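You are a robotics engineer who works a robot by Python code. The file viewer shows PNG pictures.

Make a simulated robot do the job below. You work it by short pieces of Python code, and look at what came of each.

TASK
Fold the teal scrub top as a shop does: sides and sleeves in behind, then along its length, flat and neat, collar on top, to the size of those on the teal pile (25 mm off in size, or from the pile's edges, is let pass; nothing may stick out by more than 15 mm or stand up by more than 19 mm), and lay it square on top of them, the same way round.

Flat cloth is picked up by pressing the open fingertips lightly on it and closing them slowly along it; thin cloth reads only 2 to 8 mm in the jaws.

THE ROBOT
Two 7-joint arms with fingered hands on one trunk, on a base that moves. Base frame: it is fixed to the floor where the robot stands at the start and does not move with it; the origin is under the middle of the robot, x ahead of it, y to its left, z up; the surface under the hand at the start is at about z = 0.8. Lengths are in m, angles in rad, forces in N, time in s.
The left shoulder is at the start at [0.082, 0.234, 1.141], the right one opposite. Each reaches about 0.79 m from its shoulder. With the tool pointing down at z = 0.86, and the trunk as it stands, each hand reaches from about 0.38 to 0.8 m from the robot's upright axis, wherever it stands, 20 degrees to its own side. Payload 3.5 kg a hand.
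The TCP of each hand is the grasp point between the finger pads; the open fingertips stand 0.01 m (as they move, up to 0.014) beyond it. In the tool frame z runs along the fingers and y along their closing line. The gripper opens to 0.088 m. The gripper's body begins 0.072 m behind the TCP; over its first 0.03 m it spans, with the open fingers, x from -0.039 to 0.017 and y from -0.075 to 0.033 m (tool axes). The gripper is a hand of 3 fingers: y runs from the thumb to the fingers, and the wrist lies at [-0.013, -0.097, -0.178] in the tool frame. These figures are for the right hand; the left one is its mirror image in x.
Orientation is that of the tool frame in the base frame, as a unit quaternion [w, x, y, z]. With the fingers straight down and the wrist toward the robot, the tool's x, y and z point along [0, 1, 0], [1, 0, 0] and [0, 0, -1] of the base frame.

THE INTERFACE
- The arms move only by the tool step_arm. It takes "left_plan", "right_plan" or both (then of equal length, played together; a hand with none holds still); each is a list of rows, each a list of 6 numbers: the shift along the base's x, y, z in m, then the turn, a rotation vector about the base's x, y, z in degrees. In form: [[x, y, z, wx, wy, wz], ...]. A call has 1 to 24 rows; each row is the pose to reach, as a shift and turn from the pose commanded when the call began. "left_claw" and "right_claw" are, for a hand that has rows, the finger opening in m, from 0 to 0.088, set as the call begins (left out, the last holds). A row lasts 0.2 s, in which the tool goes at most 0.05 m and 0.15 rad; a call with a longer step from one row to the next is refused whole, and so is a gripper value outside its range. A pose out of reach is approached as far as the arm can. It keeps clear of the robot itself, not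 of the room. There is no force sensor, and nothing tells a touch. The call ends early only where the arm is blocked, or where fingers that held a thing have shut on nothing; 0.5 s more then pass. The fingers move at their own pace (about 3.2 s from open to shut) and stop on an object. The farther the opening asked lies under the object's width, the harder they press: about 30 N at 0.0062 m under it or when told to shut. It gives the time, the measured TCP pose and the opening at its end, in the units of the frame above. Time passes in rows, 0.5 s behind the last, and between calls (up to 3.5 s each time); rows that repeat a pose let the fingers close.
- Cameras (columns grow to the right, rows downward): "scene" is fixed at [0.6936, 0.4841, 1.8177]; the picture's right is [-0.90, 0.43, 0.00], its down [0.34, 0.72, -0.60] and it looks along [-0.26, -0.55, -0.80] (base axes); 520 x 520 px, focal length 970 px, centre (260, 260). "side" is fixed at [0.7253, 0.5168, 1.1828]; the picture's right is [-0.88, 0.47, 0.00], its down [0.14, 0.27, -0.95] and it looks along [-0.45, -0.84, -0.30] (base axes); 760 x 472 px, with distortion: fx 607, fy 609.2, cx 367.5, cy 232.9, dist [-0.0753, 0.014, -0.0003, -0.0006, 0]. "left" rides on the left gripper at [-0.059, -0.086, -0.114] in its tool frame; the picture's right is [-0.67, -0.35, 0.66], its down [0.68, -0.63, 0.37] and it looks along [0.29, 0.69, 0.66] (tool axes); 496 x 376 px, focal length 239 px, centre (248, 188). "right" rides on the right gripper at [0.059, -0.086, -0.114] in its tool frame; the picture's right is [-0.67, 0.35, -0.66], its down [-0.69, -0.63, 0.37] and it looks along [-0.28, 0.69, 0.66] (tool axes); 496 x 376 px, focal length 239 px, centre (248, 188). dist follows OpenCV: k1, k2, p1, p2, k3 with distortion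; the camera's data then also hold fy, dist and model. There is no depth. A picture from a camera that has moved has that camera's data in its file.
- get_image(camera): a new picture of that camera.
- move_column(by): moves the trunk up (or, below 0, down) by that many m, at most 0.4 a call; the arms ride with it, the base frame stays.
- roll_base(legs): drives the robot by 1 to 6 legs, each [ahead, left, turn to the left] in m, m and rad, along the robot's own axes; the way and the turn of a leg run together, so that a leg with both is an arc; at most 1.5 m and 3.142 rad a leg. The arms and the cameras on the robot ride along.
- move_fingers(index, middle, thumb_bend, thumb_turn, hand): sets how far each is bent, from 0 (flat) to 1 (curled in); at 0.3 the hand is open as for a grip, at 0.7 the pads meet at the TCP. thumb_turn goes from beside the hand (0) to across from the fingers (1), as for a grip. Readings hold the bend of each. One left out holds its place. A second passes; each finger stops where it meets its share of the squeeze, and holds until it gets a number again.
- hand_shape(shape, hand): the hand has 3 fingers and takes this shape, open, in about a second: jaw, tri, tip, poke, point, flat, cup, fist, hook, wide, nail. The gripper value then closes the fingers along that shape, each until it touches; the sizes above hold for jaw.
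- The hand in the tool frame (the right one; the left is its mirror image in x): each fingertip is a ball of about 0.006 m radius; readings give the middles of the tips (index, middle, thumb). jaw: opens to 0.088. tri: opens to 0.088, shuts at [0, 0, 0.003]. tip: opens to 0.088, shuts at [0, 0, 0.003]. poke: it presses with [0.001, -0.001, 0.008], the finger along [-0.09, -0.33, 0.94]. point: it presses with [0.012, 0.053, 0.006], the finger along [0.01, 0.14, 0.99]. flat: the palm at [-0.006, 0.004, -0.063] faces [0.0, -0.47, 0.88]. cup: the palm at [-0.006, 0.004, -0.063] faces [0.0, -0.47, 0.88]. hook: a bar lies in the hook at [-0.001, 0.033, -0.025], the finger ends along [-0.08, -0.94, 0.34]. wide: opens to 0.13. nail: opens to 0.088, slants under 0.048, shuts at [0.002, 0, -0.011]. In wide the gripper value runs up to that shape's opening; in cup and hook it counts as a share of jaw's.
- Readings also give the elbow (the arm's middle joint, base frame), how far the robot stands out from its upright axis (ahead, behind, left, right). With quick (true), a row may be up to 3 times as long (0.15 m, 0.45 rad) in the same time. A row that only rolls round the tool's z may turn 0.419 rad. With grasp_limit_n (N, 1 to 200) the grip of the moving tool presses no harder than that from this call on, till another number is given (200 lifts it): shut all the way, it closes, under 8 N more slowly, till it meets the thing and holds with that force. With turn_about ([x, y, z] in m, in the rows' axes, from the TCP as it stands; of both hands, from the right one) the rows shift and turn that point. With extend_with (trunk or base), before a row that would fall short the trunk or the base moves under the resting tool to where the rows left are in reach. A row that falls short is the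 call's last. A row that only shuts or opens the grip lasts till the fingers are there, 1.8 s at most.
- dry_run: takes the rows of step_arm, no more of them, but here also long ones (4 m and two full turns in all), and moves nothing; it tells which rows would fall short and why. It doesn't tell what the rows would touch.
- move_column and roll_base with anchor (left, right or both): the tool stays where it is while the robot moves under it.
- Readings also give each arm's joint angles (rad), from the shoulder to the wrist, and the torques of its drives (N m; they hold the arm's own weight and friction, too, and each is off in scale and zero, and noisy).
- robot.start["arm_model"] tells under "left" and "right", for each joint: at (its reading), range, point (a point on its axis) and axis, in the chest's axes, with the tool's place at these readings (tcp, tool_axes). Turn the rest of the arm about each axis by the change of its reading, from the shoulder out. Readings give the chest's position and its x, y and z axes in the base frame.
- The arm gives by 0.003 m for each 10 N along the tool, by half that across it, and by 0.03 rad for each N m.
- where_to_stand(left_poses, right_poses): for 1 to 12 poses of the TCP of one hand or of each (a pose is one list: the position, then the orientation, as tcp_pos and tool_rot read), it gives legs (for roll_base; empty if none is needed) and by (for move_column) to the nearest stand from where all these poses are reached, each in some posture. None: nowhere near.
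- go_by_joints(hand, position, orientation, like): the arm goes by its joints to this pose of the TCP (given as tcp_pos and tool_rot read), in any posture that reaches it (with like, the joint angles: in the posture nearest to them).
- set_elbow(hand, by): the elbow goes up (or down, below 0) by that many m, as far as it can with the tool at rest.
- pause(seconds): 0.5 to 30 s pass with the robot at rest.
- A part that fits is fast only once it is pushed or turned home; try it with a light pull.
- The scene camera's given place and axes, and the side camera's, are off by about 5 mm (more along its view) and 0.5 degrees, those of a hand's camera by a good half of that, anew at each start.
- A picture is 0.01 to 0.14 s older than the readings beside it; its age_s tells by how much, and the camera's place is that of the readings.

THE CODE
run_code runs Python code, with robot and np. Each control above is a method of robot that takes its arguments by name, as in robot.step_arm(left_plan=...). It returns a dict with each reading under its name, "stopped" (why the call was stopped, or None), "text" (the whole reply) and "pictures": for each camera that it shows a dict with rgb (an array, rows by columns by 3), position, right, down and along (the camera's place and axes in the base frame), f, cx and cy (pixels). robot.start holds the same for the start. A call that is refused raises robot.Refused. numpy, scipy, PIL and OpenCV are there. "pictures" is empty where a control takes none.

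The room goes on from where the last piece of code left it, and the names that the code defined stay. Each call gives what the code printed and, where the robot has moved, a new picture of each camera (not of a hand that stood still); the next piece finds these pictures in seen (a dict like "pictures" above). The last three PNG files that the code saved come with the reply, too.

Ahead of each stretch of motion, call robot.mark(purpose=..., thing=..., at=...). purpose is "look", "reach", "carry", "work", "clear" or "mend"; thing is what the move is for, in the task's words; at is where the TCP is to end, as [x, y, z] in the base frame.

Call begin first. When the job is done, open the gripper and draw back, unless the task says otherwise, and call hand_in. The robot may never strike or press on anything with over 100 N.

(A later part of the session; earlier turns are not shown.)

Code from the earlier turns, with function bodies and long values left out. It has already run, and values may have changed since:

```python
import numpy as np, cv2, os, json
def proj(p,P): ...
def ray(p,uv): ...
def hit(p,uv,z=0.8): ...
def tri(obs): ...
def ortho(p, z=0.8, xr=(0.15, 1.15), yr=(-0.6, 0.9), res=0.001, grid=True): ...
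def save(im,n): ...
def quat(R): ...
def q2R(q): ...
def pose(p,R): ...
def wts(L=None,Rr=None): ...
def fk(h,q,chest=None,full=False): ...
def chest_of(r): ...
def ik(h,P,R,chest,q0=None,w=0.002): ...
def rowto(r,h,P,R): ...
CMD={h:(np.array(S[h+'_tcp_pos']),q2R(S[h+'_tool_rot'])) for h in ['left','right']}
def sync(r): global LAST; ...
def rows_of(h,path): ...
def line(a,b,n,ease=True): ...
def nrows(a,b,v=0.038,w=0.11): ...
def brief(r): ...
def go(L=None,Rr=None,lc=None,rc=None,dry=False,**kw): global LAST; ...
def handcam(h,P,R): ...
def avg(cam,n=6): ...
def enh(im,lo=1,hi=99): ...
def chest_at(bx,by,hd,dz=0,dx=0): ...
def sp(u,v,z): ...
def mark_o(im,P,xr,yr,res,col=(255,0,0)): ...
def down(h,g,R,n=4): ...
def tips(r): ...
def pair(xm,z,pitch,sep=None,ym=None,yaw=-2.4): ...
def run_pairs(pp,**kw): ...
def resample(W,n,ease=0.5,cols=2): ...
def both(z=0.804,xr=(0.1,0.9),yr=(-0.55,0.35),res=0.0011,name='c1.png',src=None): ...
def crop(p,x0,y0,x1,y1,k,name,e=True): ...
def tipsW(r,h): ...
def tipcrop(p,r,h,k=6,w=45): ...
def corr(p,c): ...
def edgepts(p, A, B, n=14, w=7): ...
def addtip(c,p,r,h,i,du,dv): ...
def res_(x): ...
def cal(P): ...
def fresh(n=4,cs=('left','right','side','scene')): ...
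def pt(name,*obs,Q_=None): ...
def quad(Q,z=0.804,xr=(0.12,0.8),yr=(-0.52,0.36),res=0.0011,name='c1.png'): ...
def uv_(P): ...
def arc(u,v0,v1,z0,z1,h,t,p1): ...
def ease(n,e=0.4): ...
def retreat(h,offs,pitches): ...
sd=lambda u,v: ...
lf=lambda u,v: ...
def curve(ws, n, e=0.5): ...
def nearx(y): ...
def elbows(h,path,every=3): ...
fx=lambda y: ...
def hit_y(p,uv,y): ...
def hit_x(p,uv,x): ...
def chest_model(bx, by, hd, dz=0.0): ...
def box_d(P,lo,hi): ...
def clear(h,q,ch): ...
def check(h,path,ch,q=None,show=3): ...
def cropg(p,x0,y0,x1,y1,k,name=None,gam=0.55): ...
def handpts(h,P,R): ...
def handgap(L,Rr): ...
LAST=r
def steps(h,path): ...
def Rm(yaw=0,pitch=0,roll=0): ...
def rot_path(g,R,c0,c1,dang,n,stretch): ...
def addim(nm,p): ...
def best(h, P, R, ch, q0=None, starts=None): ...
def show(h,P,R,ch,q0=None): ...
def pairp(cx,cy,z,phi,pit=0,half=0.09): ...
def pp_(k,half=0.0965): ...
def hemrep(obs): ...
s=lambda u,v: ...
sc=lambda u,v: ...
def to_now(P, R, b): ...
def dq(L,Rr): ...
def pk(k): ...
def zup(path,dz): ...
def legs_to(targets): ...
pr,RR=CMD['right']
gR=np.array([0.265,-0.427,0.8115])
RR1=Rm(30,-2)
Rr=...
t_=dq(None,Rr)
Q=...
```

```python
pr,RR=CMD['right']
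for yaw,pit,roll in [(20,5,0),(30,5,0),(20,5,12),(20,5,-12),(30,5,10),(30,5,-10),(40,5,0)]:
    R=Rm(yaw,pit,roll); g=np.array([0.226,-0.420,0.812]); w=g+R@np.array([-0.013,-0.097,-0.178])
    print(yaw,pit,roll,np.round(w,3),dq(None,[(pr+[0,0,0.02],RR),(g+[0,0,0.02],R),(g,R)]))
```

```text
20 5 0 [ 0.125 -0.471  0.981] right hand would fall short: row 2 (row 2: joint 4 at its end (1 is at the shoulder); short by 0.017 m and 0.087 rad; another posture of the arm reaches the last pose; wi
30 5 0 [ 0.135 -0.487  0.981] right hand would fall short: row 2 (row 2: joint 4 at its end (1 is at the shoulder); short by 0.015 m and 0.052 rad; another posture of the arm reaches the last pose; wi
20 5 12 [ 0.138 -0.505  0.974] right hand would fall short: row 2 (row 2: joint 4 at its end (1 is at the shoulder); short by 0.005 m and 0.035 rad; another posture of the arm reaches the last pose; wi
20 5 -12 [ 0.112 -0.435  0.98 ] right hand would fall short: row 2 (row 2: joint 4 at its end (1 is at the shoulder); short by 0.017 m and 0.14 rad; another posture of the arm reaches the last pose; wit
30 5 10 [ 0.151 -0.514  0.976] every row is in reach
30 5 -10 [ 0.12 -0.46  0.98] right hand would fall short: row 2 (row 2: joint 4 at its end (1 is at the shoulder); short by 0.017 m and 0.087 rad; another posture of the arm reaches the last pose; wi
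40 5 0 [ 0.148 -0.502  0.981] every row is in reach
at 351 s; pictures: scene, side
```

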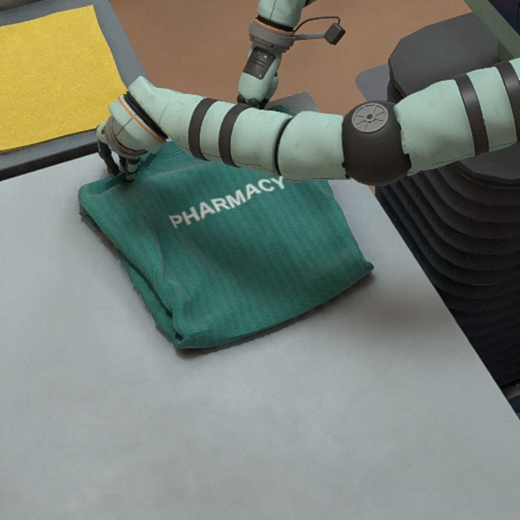

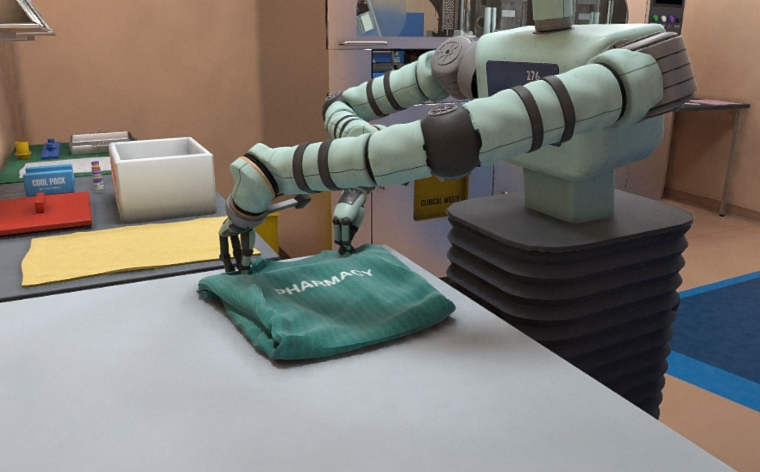

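```python
gR=np.array([0.2275,-0.421,0.8112]); RR1=Rm(33,5,8)
Rr=curve([(pr,RR),(pr+[-0.001,0,0.022],Rm(33,0,3)),(gR+[0.012,-0.002,0.027],Rm(36,3,8)),(gR+[0,0,0.012],RR1)],9,0.2)+[(gR+[0,0,0.004],RR1),(gR,RR1)]
t_=dq(None,Rr); print(t_)
if steps('right',Rr) and 'every row' in t_:
    robot.mark(purpose='mend',thing='teal scrub top: pinch the side crease at the near shoulder',at=gR.tolist())
    r=go(None,Rr,rc=0.04); tips(r)
    Q=fresh(3)
    save(cropg(Q['right'],100,120,350,340,4,gam=0.7),'b.png')
```

```text
every row is in reach
right 11 max step 0.009 0.032
stopped: None t 353.9
  left [ 0.4714 -0.4226  0.8127] w 0.0 q [ 1.49  0.15 -1.3   0.76  1.88 -0.94 -0.2 ] elb [0.265, -0.124, 1.058] tq [12.24, 2.21, 2.72, 0.24, 0.12, -0.07, -0.03]
  right [ 0.2272 -0.42    0.8135] w 0.0398 q [ 0.66  1.2  -1.08  2.48  0.69 -1.06  1.31] elb [0.069, -0.783, 1.023] tq [3.81, 6.92, 3.29, 2.02, 0.11, -0.09, -0.07]
  base [-0.107, -0.2788, -0.04] chest [-0.0848, -0.2834, 1.1309] [0.9861, -0.0368, -0.1619] [-0.209, 0.246] [0.62, 0.25, 0.31, 0.56]
left [[-0.0054, 0.0022, 0.0027], [0.0105, 0.002, 0.0042], [0.0015, -0.0092, 0.0045]] [0.7, 0.71, 0.7, 1.0] [ 0.21 -0.05 -0.06] [ 0.0004 -0.0001  0.0015]
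right [[0.0052, 0.0256, 0.0025], [-0.0088, 0.0264, 0.0032], [0.0003, -0.027, 0.0018]] [0.52, 0.53, 0.53, 1.0] [-0.07 -0.04  0.22] [-0.0003  0.001   0.0023]
at 354 s; pictures: scene, right, side, b.png
```

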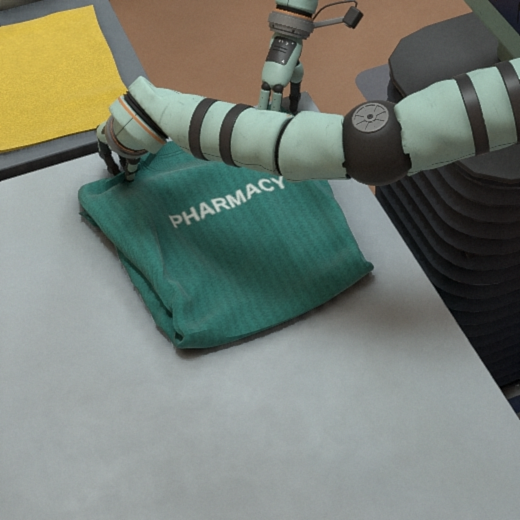

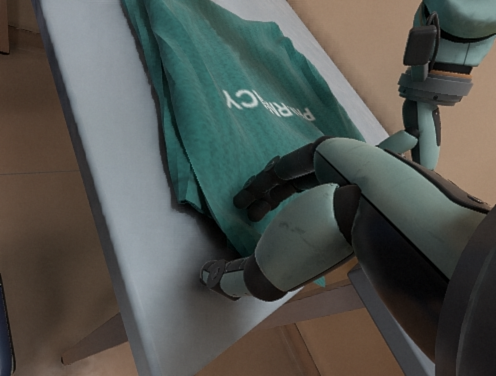

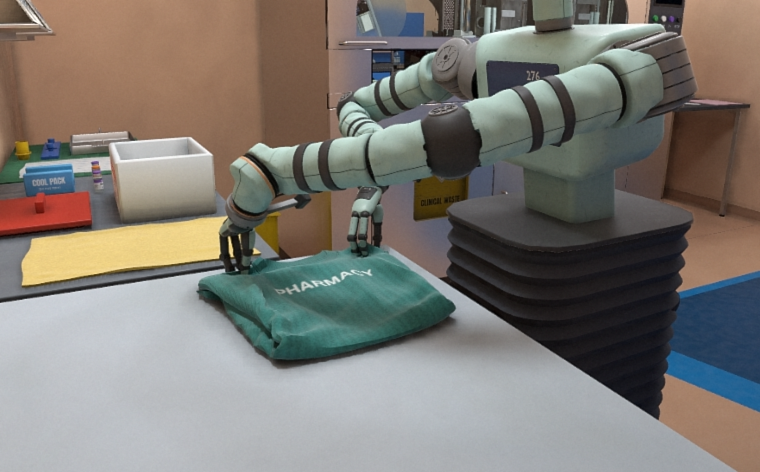

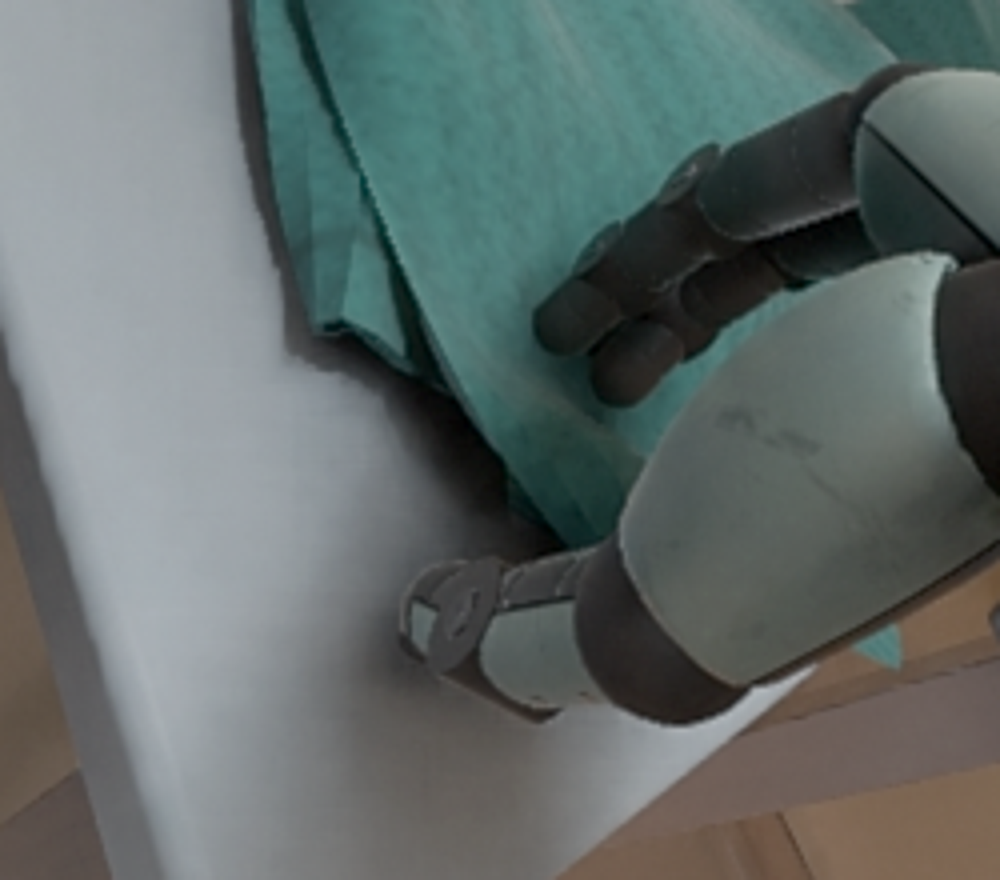

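```python
r=go(None,[(gR,RR1)]*8,rc=0.0); tips(r)
Q=fresh(3)
save(cropg(Q['right'],100,120,350,340,4,gam=0.7),'b.png')
```

```text
stopped: None t 357.9
  left [ 0.4713 -0.4227  0.8127] w 0.0 q [ 1.49  0.15 -1.3   0.76  1.88 -0.94 -0.2 ] elb [0.265, -0.124, 1.058] tq [12.4, 2.5, 2.67, 0.11, 0.04, -0.01, -0.05]
  right [ 0.228  -0.4207  0.8143] w 0.0015 q [ 0.66  1.2  -1.07  2.48  0.69 -1.06  1.31] elb [0.069, -0.783, 1.023] tq [3.0, 6.14, 1.67, 1.94, 0.59, -0.12, -0.12]
  base [-0.107, -0.2788, -0.04] chest [-0.0847, -0.2833, 1.1308] [0.9861, -0.0367, -0.162] [-0.209, 0.246] [0.62, 0.25, 0.31, 0.56]
left [[-0.0054, 0.0022, 0.0027], [0.0105, 0.002, 0.0042], [0.0015, -0.0092, 0.0045]] [0.7, 0.71, 0.7, 1.0] [ 0.19  0.06 -0.05] [ 0.0003 -0.0002  0.0015]
right [[0.0044, 0.012, 0.0027], [-0.0075, 0.0127, 0.0028], [0.0015, 0.0004, 0.0015]] [0.64, 0.64, 0.7, 1.0] [-0.13 -0.14  0.22] [0.0005 0.0003 0.0031]
at 358 s; pictures: scene, right, side, b.png
```

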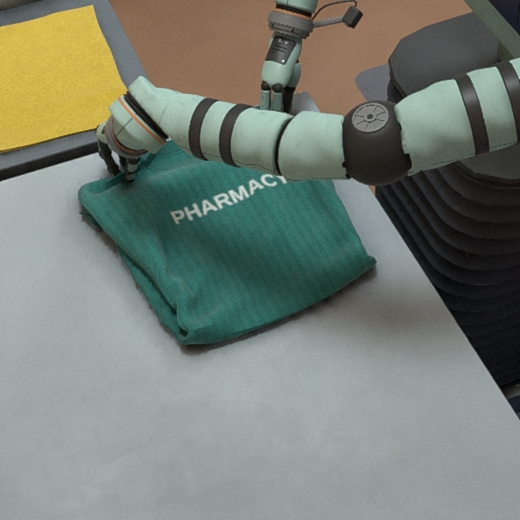

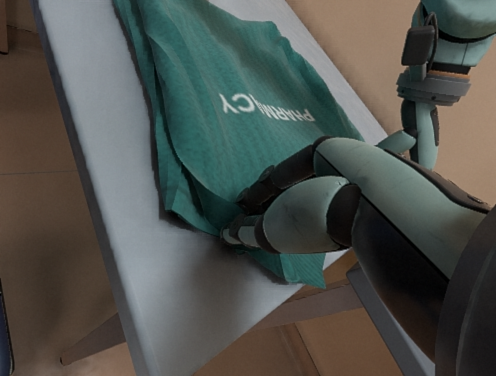

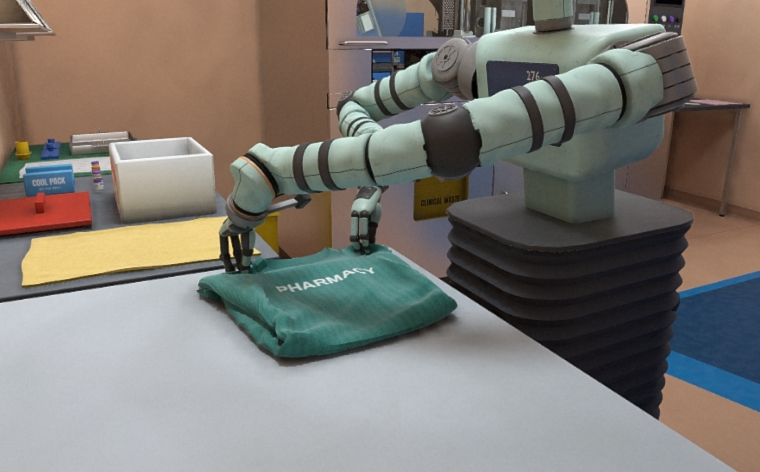

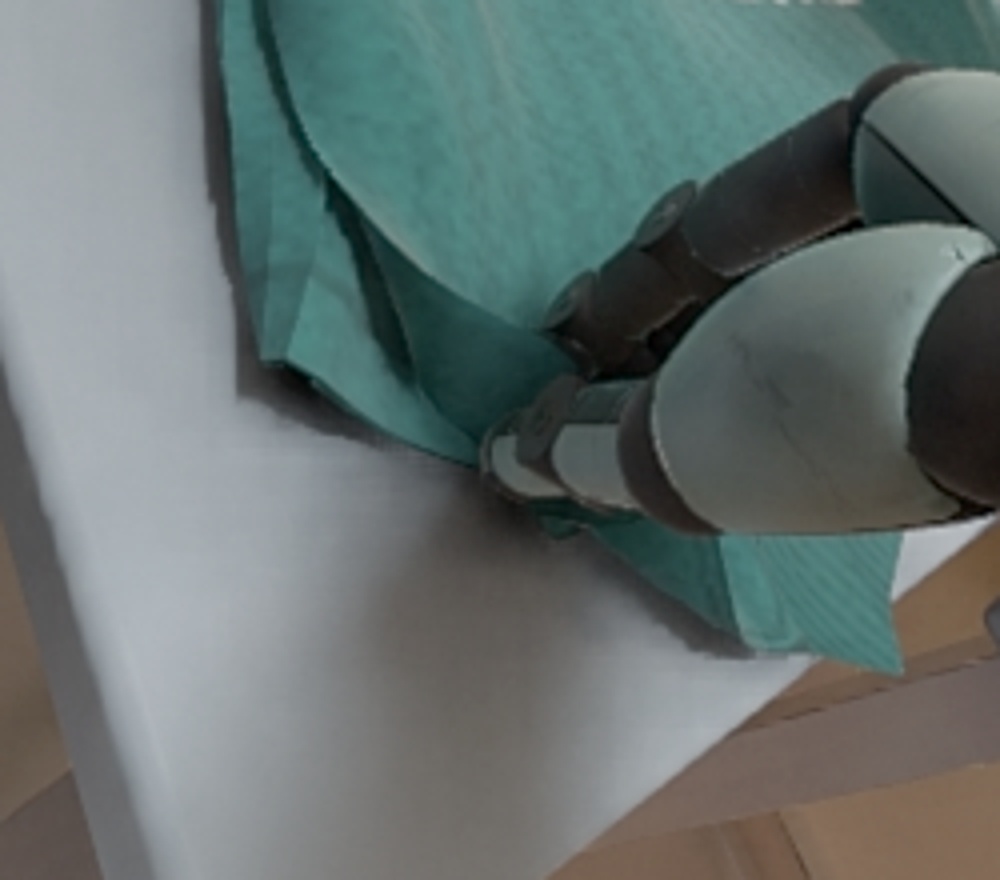

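```python
pl,RL=CMD['left']; pr,RR=CMD['right']
L=curve([(pl,RL),(pl+[0.001,0.012,0.04],RL),(np.array([0.477,-0.355,0.915]),Rm(-78))],8,0.5)
Rr=curve([(pr,RR),(pr+[0.003,0.012,0.04],Rm(42,2,8)),(np.array([0.236,-0.355,0.915]),Rm(62,0,8))],8,0.5)
t_=dq(L,Rr); print(t_)
if steps('left',L)&steps('right',Rr) and 'every row' in t_:
    robot.mark(purpose='mend',thing='teal scrub top: open the upper half',at=[0.5,0.2,0.82])
    r=go(L,Rr); tips(r)
    Q=fresh(3)
    save(np.hstack([cropg(Q['left'],0,0,496,376,2,gam=0.7),cropg(Q['right'],0,0,496,376,2,gam=0.7)]),'b.png')
    save(crop(Q['side'],170,150,490,380,4,None),'a.png')
```

```text
every row is in reach
left 8 max step 0.019 0.025
right 8 max step 0.019 0.08
stopped: None t 359.9
  left [ 0.4769 -0.3539  0.9149] w 0.0 q [ 1.56  0.49 -1.22  1.13  2.03 -1.11 -0.17] elb [0.284, -0.035, 1.108] tq [14.78, 2.93, 5.59, 0.15, 0.29, 0.15, 0.01]
  right [ 0.2357 -0.3543  0.9155] w 0.0011 q [ 1.24  1.12 -1.14  2.4   1.51 -1.07  0.8 ] elb [0.169, -0.74, 1.102] tq [8.49, 5.04, 5.92, 1.03, 0.03, 0.33, -0.07]
  base [-0.107, -0.2788, -0.04] chest [-0.0833, -0.2824, 1.1315] [0.986, -0.0369, -0.1627] [-0.209, 0.246] [0.63, 0.25, 0.33, 0.51]
left [[-0.0054, 0.0022, 0.0027], [0.0105, 0.002, 0.0042], [0.0009, -0.009, 0.0041]] [0.7, 0.71, 0.7, 1.0] [ 0.22  0.14 -0.07] [-0.0001  0.0011 -0.0001]
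right [[0.0044, 0.012, 0.0027], [-0.0081, 0.0117, 0.0032], [0.0015, 0.0004, 0.0015]] [0.64, 0.64, 0.7, 1.0] [ 0.12 -0.11  0.14] [-0.0003  0.0007  0.0005]
at 361 s; pictures: scene, right, left, side, b.png, a.png
```

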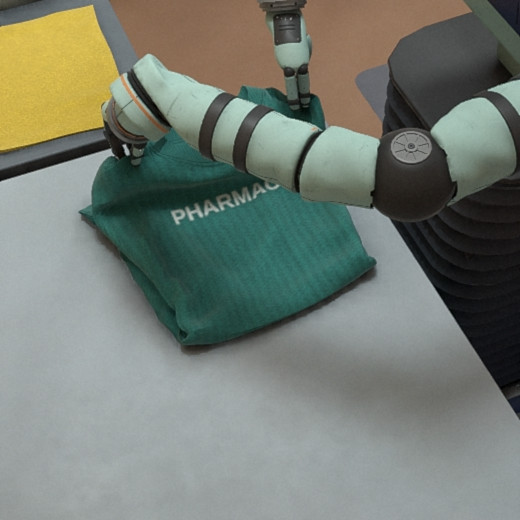

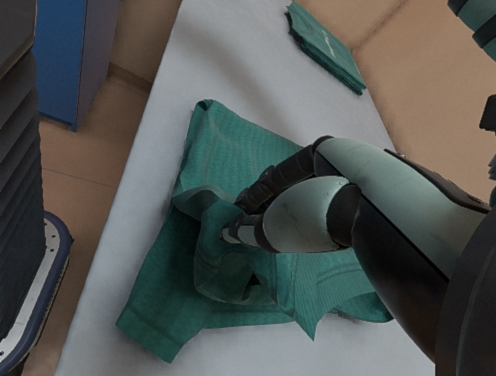

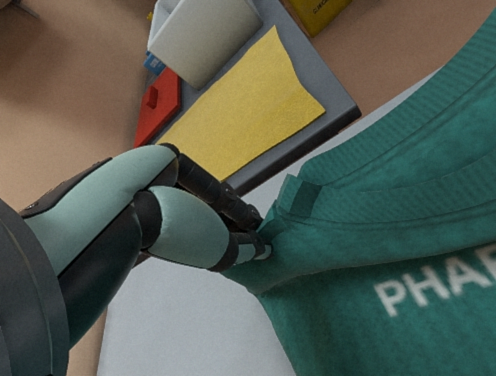

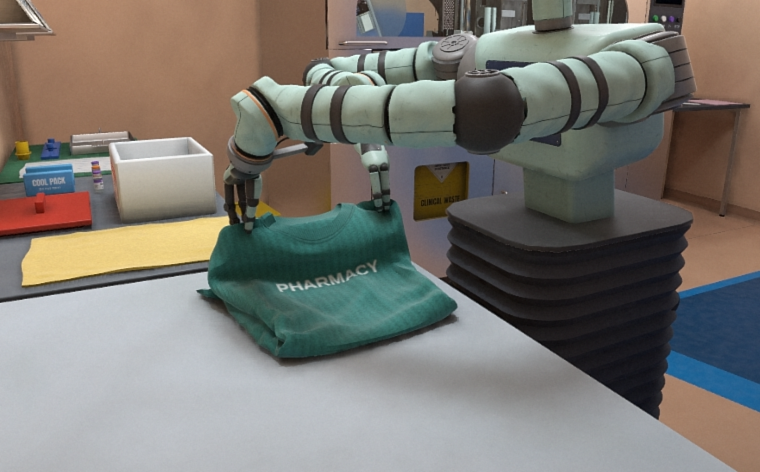

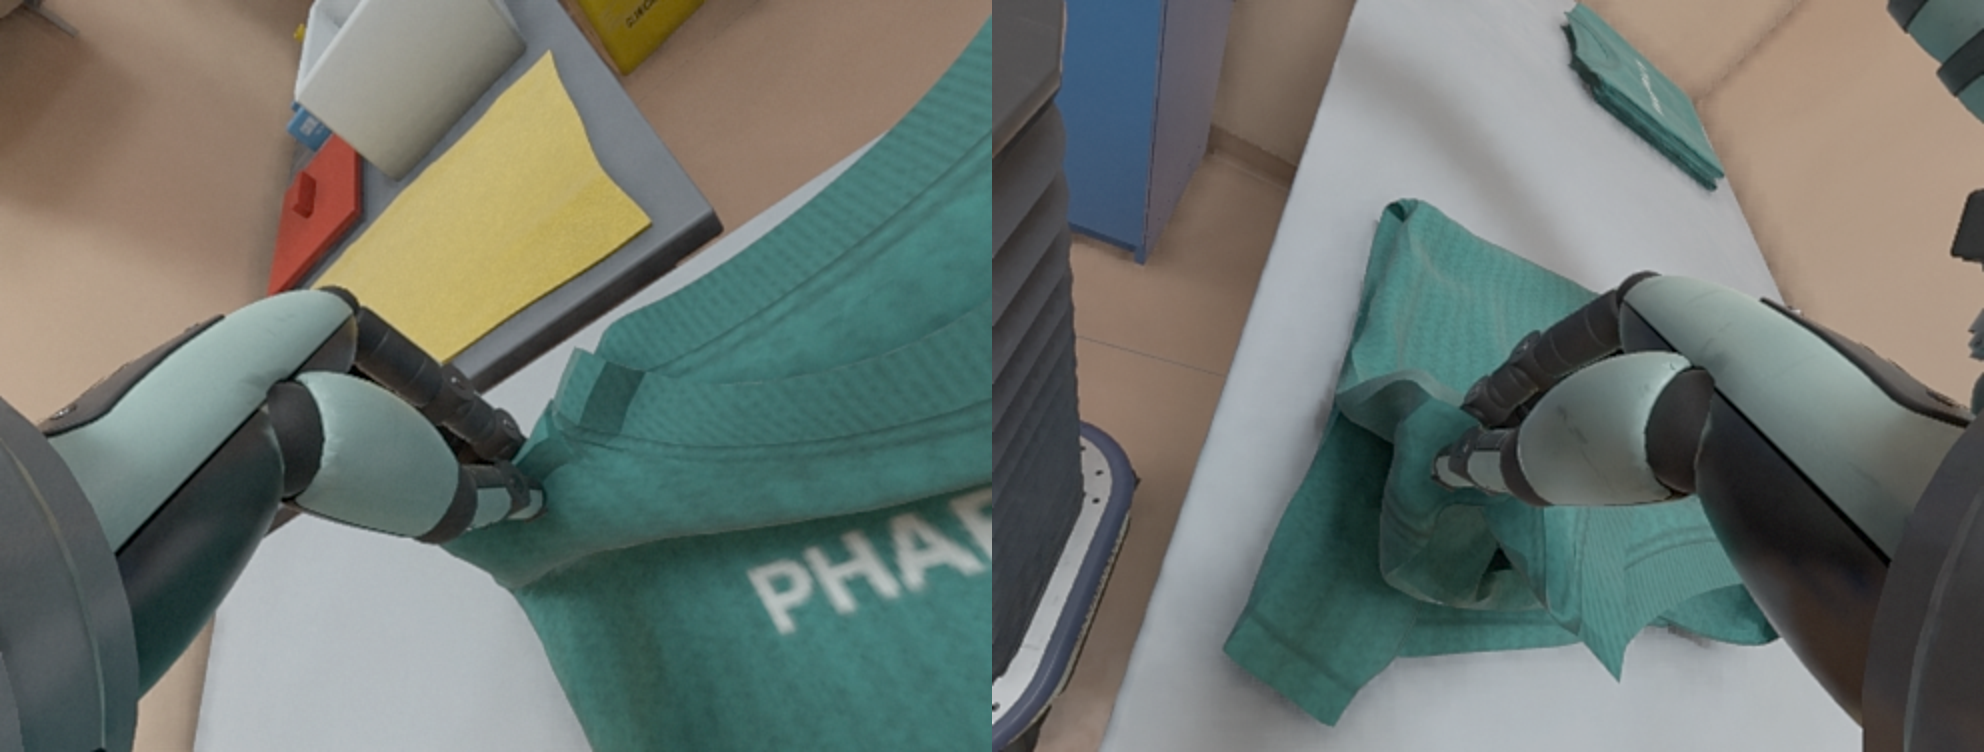

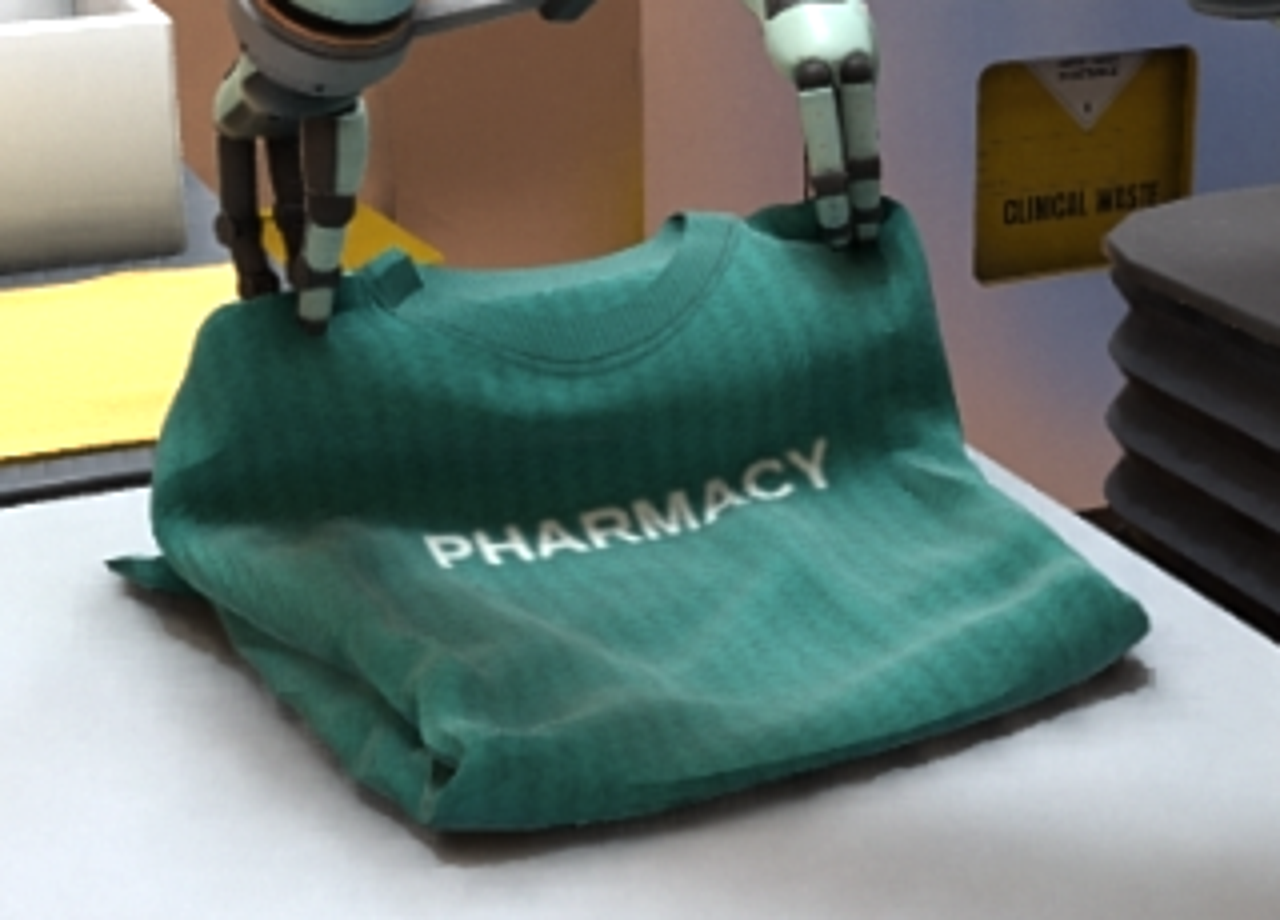

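```python
pl,RL=CMD['left']; pr,RR=CMD['right']
L=curve([(pl,RL),(np.array([0.481,-0.29,1.0]),Rm(-80)),(np.array([0.485,-0.228,1.065]),Rm(-82))],8,0.4)
Rr=curve([(pr,RR),(np.array([0.24,-0.29,1.0]),Rm(72,0,4)),(np.array([0.244,-0.228,1.065]),Rm(80,0,0))],8,0.4)
t_=dq(L,Rr); print(t_)
b2=(-0.088,-0.045,-2.3)
L3=curve([(np.array([0.504,0.006,1.065]),Rm(-82)),(np.array([0.508,0.11,0.955]),Rm(-82,5)),(np.array([0.512,0.185,0.86]),Rm(-82,10)),(np.array([0.513,0.205,0.822]),Rm(-82,12))],13,0.4)
R3=curve([(np.array([0.263,0.006,1.065]),Rm(80)),(np.array([0.267,0.11,0.955]),Rm(82)),(np.array([0.271,0.185,0.86]),Rm(84)),(np.array([0.272,0.205,0.822]),Rm(84))],13,0.4)
ch2=chest_model(b2[0],b2[1],np.radians(b2[2]))
q=check('left',L,chest_of(LAST),show=0); check('left',L3,ch2,q,show=4); q=check('right',Rr,chest_of(LAST),show=0); check('right',R3,ch2,q,show=4); handgap(L3,R3)
print(dq(L+[to_now(P,R,b2) for P,R in L3],Rr+[to_now(P,R,b2) for P,R in R3]))
```

```text
every row is in reach
left worst clear (cab,tab,wall,body) [0.34 0.18 0.67 0.08] maxerr 0.0
   left [0.5  0.02 1.05] err 0.0 0.0 elb [0.28 0.29 1.17] clr [0.14 0.27 0.43 0.11] q [ 1.7  0.9 -1.1  1.2  2.4 -1.5 -0.2]
   left [0.51 0.09 0.98] err 0.0 0.0 elb [0.26 0.34 1.12] clr [0.12 0.23 0.38 0.13] q [ 1.4  1.  -1.   1.3  2.4 -1.4 -0.5]
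   left [0.51 0.16 0.9 ] err 0.0 0.0 elb [0.23 0.37 1.07] clr [0.1  0.13 0.35 0.14] q [ 1.2  1.  -0.9  1.2  2.5 -1.4 -0.8]
   left [0.51 0.2  0.82] err 0.0 0.0 elb [0.23 0.36 1.03] clr [0.09 0.05 0.36 0.13] q [ 1.   0.9 -0.9  0.9  2.6 -1.4 -1.1]
left worst clear (cab,tab,wall,body) [0.09 0.05 0.35 0.11] maxerr 0.0
right worst clear (cab,tab,wall,body) [0.65 0.18 1.01 0.09] maxerr 0.0
   right [0.26 0.02 1.05] err 0.0 0.0 elb [ 0.27 -0.36  1.19] clr [0.44 0.28 0.77 0.09] q [ 1.8  0.7 -1.1  2.1  1.9 -1.3  0.7]
   right [0.27 0.09 0.98] err 0.0 0.0 elb [ 0.29 -0.3   1.14] clr [0.37 0.23 0.7  0.07] q [ 1.7  0.5 -1.2  1.9  1.7 -1.2  0.7]
   right [0.27 0.16 0.9 ] err 0.0 0.0 elb [ 0.28 -0.22  1.08] clr [0.31 0.14 0.62 0.05] q [ 1.6  0.2 -1.3  1.6  1.5 -1.1  0.6]
   right [0.27 0.2  0.82] err 0.0 0.0 elb [ 0.25 -0.18  1.04] clr [0.28 0.07 0.58 0.03] q [ 1.5 -0.  -1.4  1.3  1.4 -1.   0.4]
right worst clear (cab,tab,wall,body) [0.28 0.07 0.58 0.03] maxerr 0.0
hand gap [0.125 0.125 0.125 0.125 0.125 0.126 0.126 0.126 0.126 0.127 0.127 0.127
 0.127]
every row is in reach
at 361 s; pictures: scene, side
```

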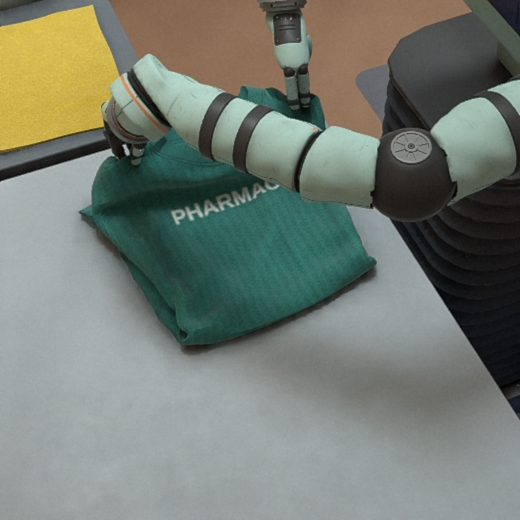

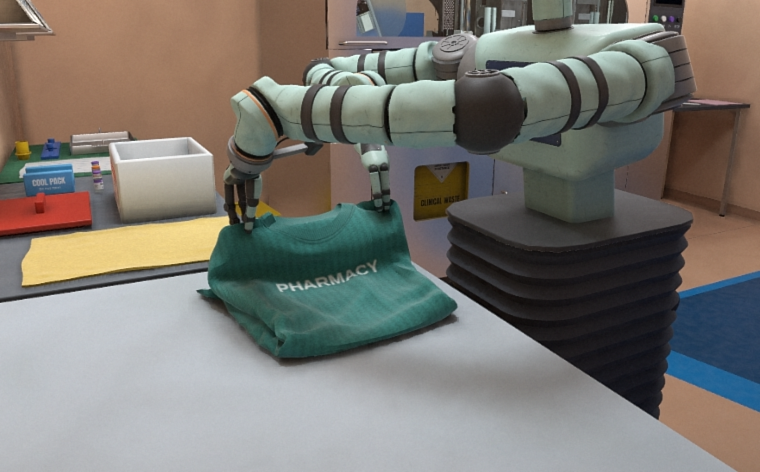

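```python
if steps('left',L)&steps('right',Rr):
    r=go(L,Rr)
    if not r['stopped']:
        r=robot.roll_base(legs=legs_to([(-0.088,-0.045)])); sync(r); brief(r)
        Q=fresh(3)
        save(np.hstack([cropg(Q['left'],0,0,496,376,2,gam=0.7),cropg(Q['right'],0,0,496,376,2,gam=0.7)]),'b.png')
```

```text
left 8 max step 0.029 0.011
right 8 max step 0.029 0.051
stopped: None t 363.7
  left [ 0.4857 -0.2265  1.0648] w 0.0 q [ 1.67  0.83 -1.06  1.23  2.4  -1.52 -0.19] elb [0.266, 0.051, 1.177] tq [14.3, 3.66, 5.54, -0.25, 0.26, 0.21, 0.0]
  right [ 0.2433 -0.227   1.0652] w 0.0011 q [ 1.78  0.74 -1.08  2.09  1.98 -1.28  0.71] elb [0.249, -0.608, 1.203] tq [11.41, 3.24, 6.97, -1.15, 0.08, 0.19, -0.08]
  base [-0.107, -0.2788, -0.04] chest [-0.0829, -0.2817, 1.1315] [0.9859, -0.0369, -0.163] [-0.209, 0.246] [0.64, 0.25, 0.42, 0.37]
stopped: None t 366.2
  left [0.5039 0.0092 1.0643] w 0.0 q [ 1.67  0.83 -1.06  1.23  2.4  -1.52 -0.19] elb [0.285, 0.285, 1.178] tq [14.57, 3.58, 5.62, -0.36, 0.28, 0.21, -0.03]
  right [0.262  0.0089 1.0653] w 0.0011 q [ 1.78  0.74 -1.08  2.09  1.98 -1.28  0.71] elb [0.267, -0.374, 1.203] tq [10.97, 4.47, 6.64, -0.94, 0.04, 0.25, -0.06]
  base [-0.0886, -0.0492, -0.041] chest [-0.0643, -0.046, 1.1315] [0.9859, -0.0375, -0.163] [-0.209, 0.245] [0.64, 0.24, 0.42, 0.37]
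at 367 s; pictures: scene, right, left, side, b.png
```

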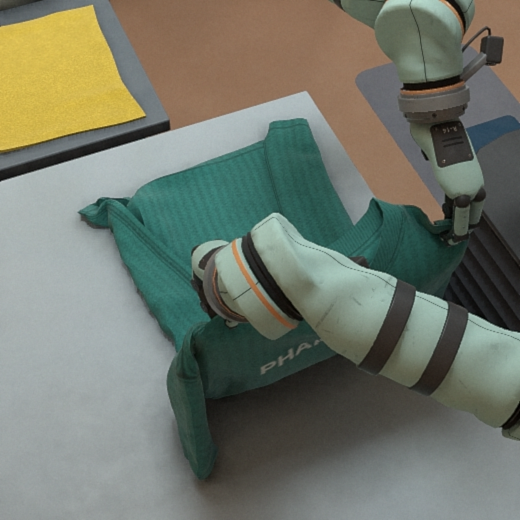

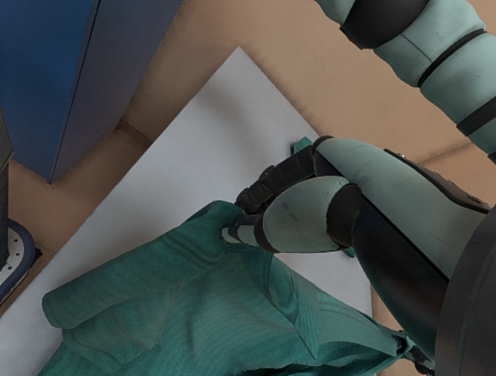

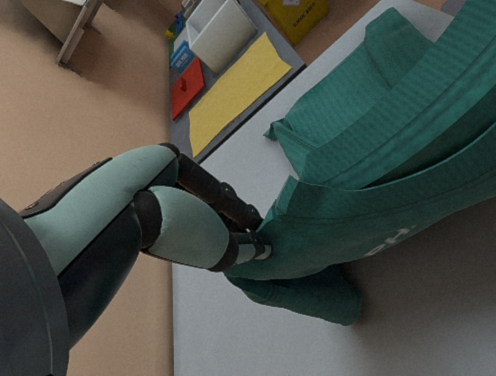

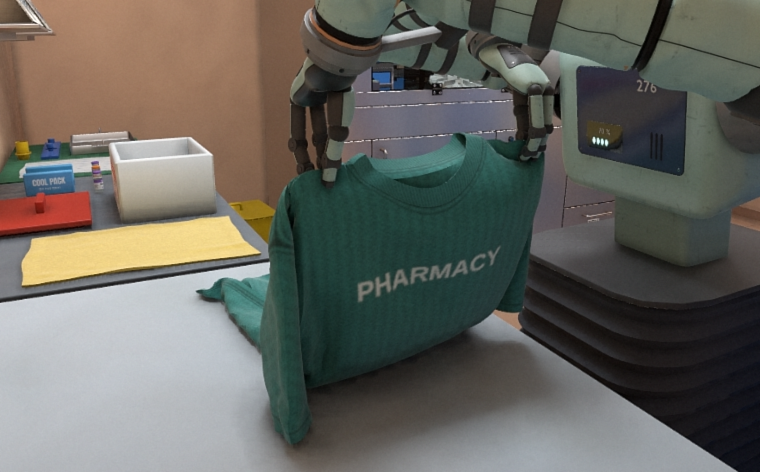

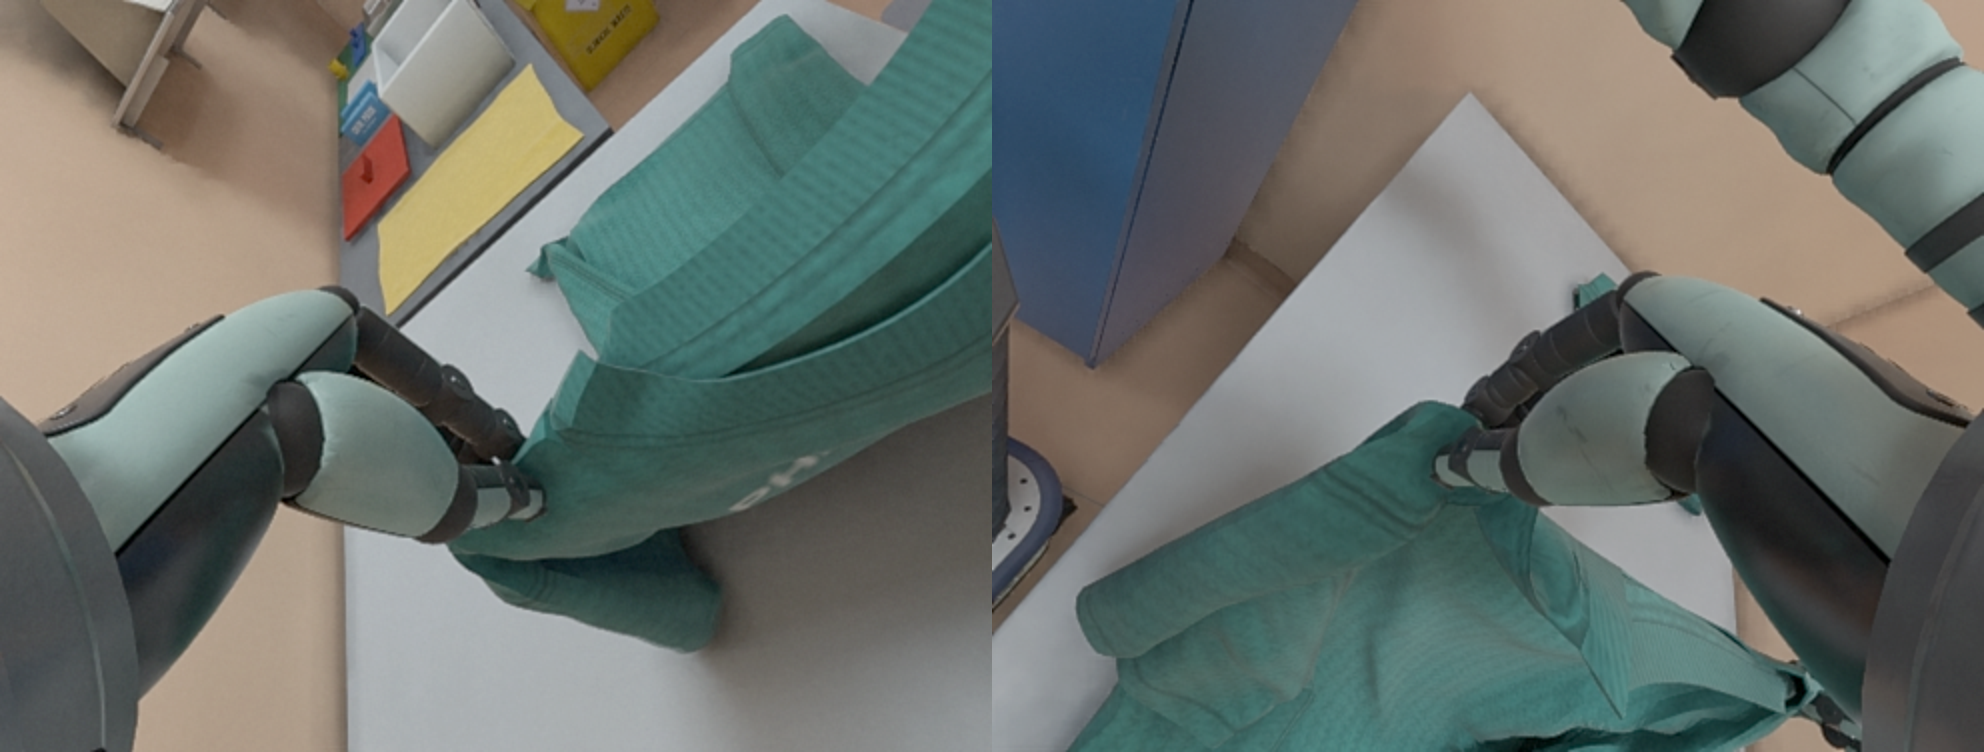

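```python
pt('far cuff low',('side',(295,445)),('scene',(203,479)))
pt('far cuff 2',('side',(310,428)),('scene',(215,458)))
pt('far underarm/body edge',('side',(308,388)),('scene',(208,398)))
pt('far shoulder',('side',(285,185)),('scene',(190,325)))
pt('hem far tip',('side',(197,292)),('scene',(79,212)))
print('near sleeve',np.round(hit_x(Q['side'],(520,312),0.22),3))
crop(Q['scene'],60,100,400,500,3,'a.png'); crop(Q['side'],180,120,560,460,3,'b.png')
```

```text
far cuff low [0.5524 0.0402 0.8062] [0.0017 0.0017]
far cuff 2 [0.53   0.0237 0.808 ] [0.0012 0.0012]
far underarm/body edge [ 0.5045 -0.0488  0.807 ] [0.0012 0.0012]
far shoulder [0.5376 0.0033 1.0569] [0.0012 0.0012]
hem far tip [ 0.5511 -0.3817  0.8073] [0.0011 0.0011]
near sleeve [ 0.22 -0.02  0.85]
at 367 s; pictures: a.png, b.png
```

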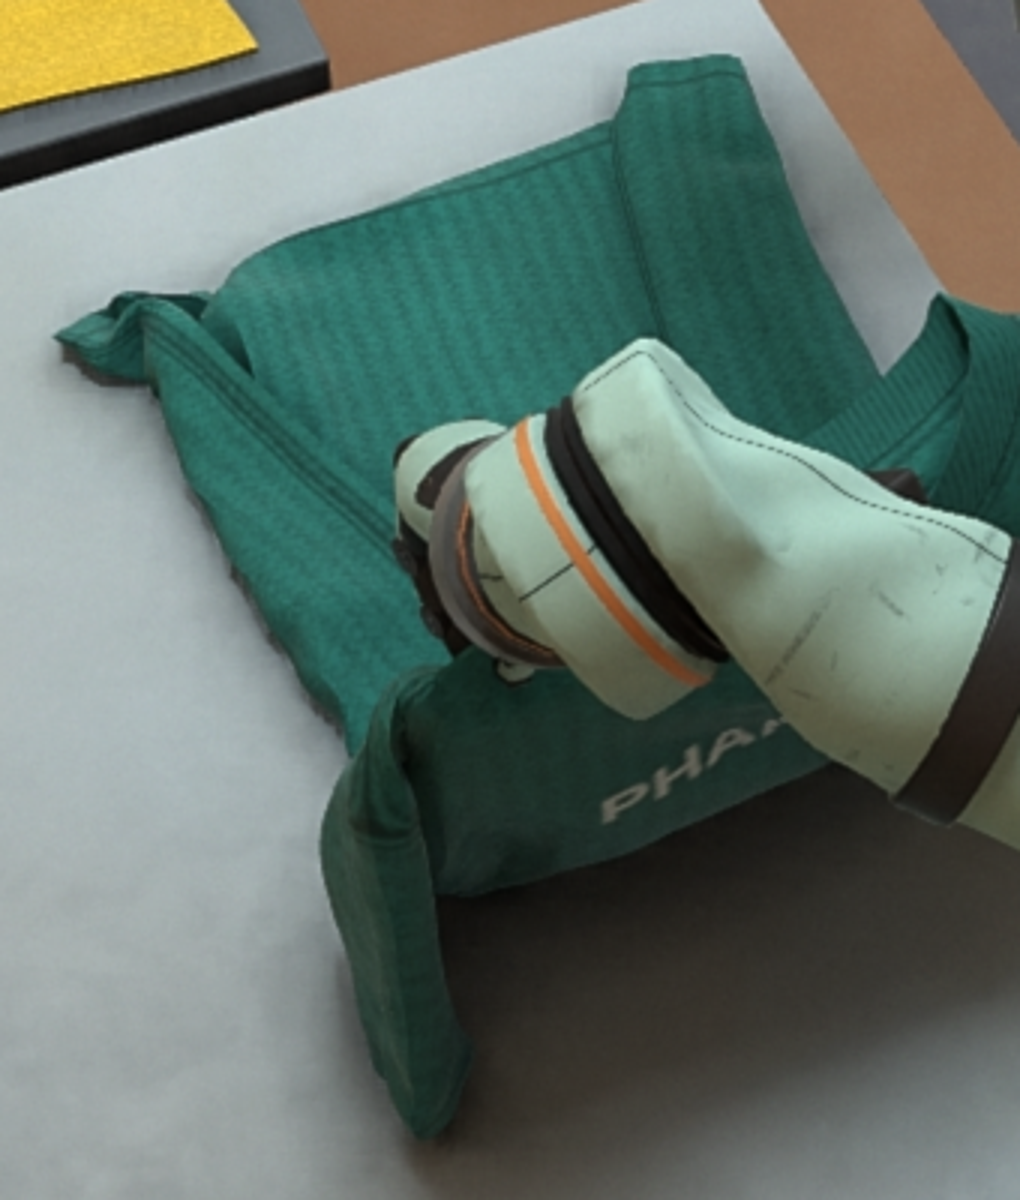

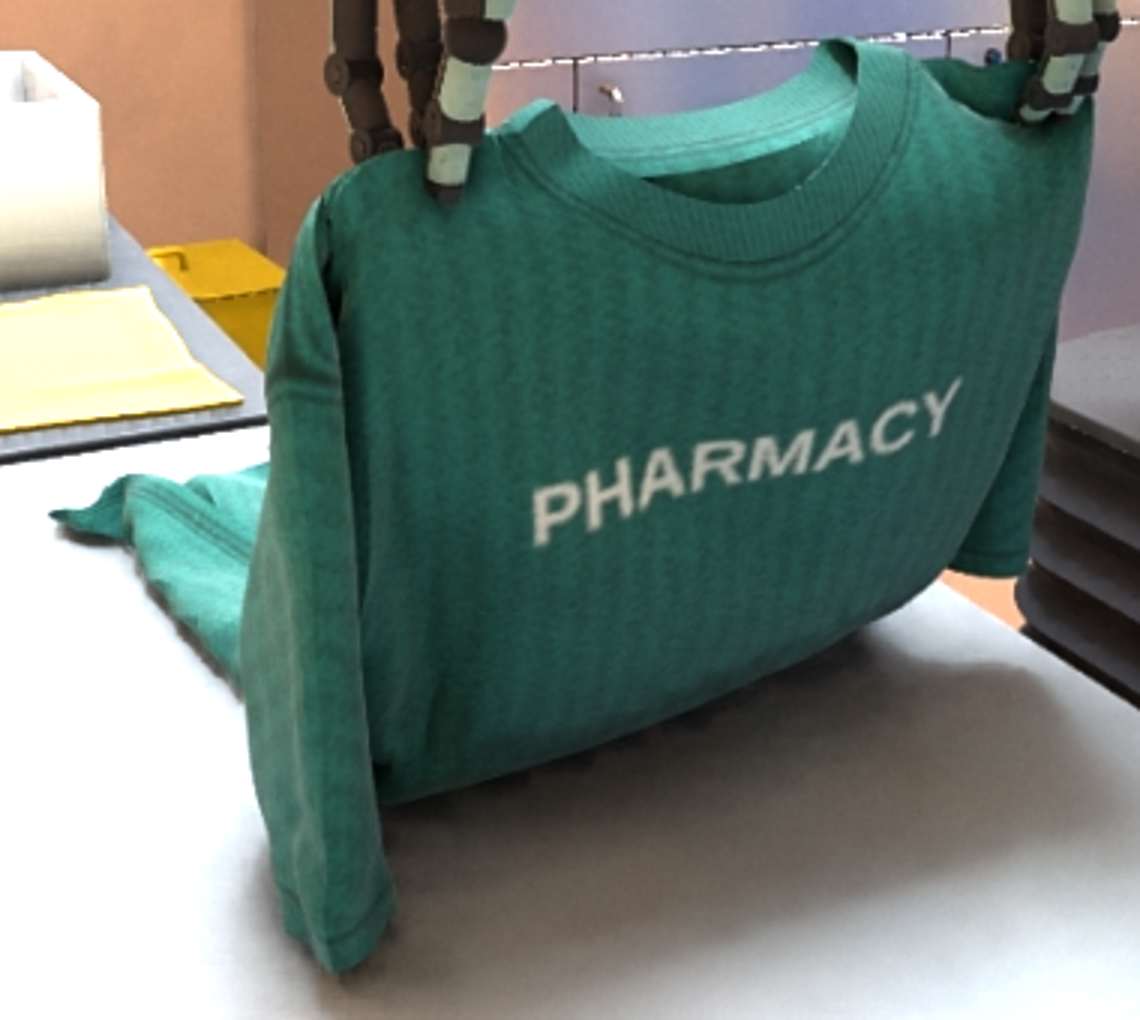

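```python
pl,RL=CMD['left']; pr,RR=CMD['right']
for ye in (0.245,0.235,0.225,0.215):
    L3=curve([(pl,RL),(np.array([0.498,0.085,1.02]),Rm(-82)),(np.array([0.495,0.165,0.935]),Rm(-82,5)),(np.array([0.496,ye-0.02,0.858]),Rm(-82,10)),(np.array([0.497,ye,0.820]),Rm(-82,12))],15,0.4)
    R3=curve([(pr,RR),(np.array([0.256,0.085,1.02]),Rm(82)),(np.array([0.253,0.165,0.935]),Rm(84,4)),(np.array([0.254,ye-0.025,0.858]),Rm(86,8)),(np.array([0.255,ye-0.008,0.822]),Rm(86,10))],15,0.4)
    t_=dq(L3,R3); print(ye,t_)
    if 'every row' in t_: break
check('left',L3,chest_of(LAST),show=0)
if steps('left',L3)&steps('right',R3) and 'every row' in t_:
    r=go(L3,R3)
    Q=fresh(3)
    quad(Q,z=0.808,xr=(0.15,0.68),yr=(-0.48,0.32),res=0.001)
```

```text
0.245 every row is in reach
left worst clear (cab,tab,wall,body) [0.08 0.05 0.33 0.11] maxerr 0.0
left 15 max step 0.028 0.024
right 15 max step 0.028 0.022
stopped: None t 370.6
  left [0.4967 0.2438 0.82  ] w 0.0 q [ 0.96  0.97 -0.75  0.96  2.55 -1.52 -1.07] elb [0.206, 0.382, 1.029] tq [10.54, 6.39, 3.76, 1.29, 0.22, 0.11, 0.04]
  right [0.2547 0.2359 0.8222] w 0.0011 q [ 1.49 -0.06 -1.46  1.3   1.26 -0.7   0.44] elb [0.247, -0.174, 1.04] tq [10.82, 1.37, 6.53, 1.85, 0.05, 0.21, 0.0]
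  base [-0.0886, -0.0493, -0.041] chest [-0.0649, -0.0461, 1.1309] [0.9859, -0.0378, -0.163] [-0.209, 0.245] [0.61, 0.24, 0.52, 0.31]
at 371 s; pictures: scene, right, left, side, c1.png
```

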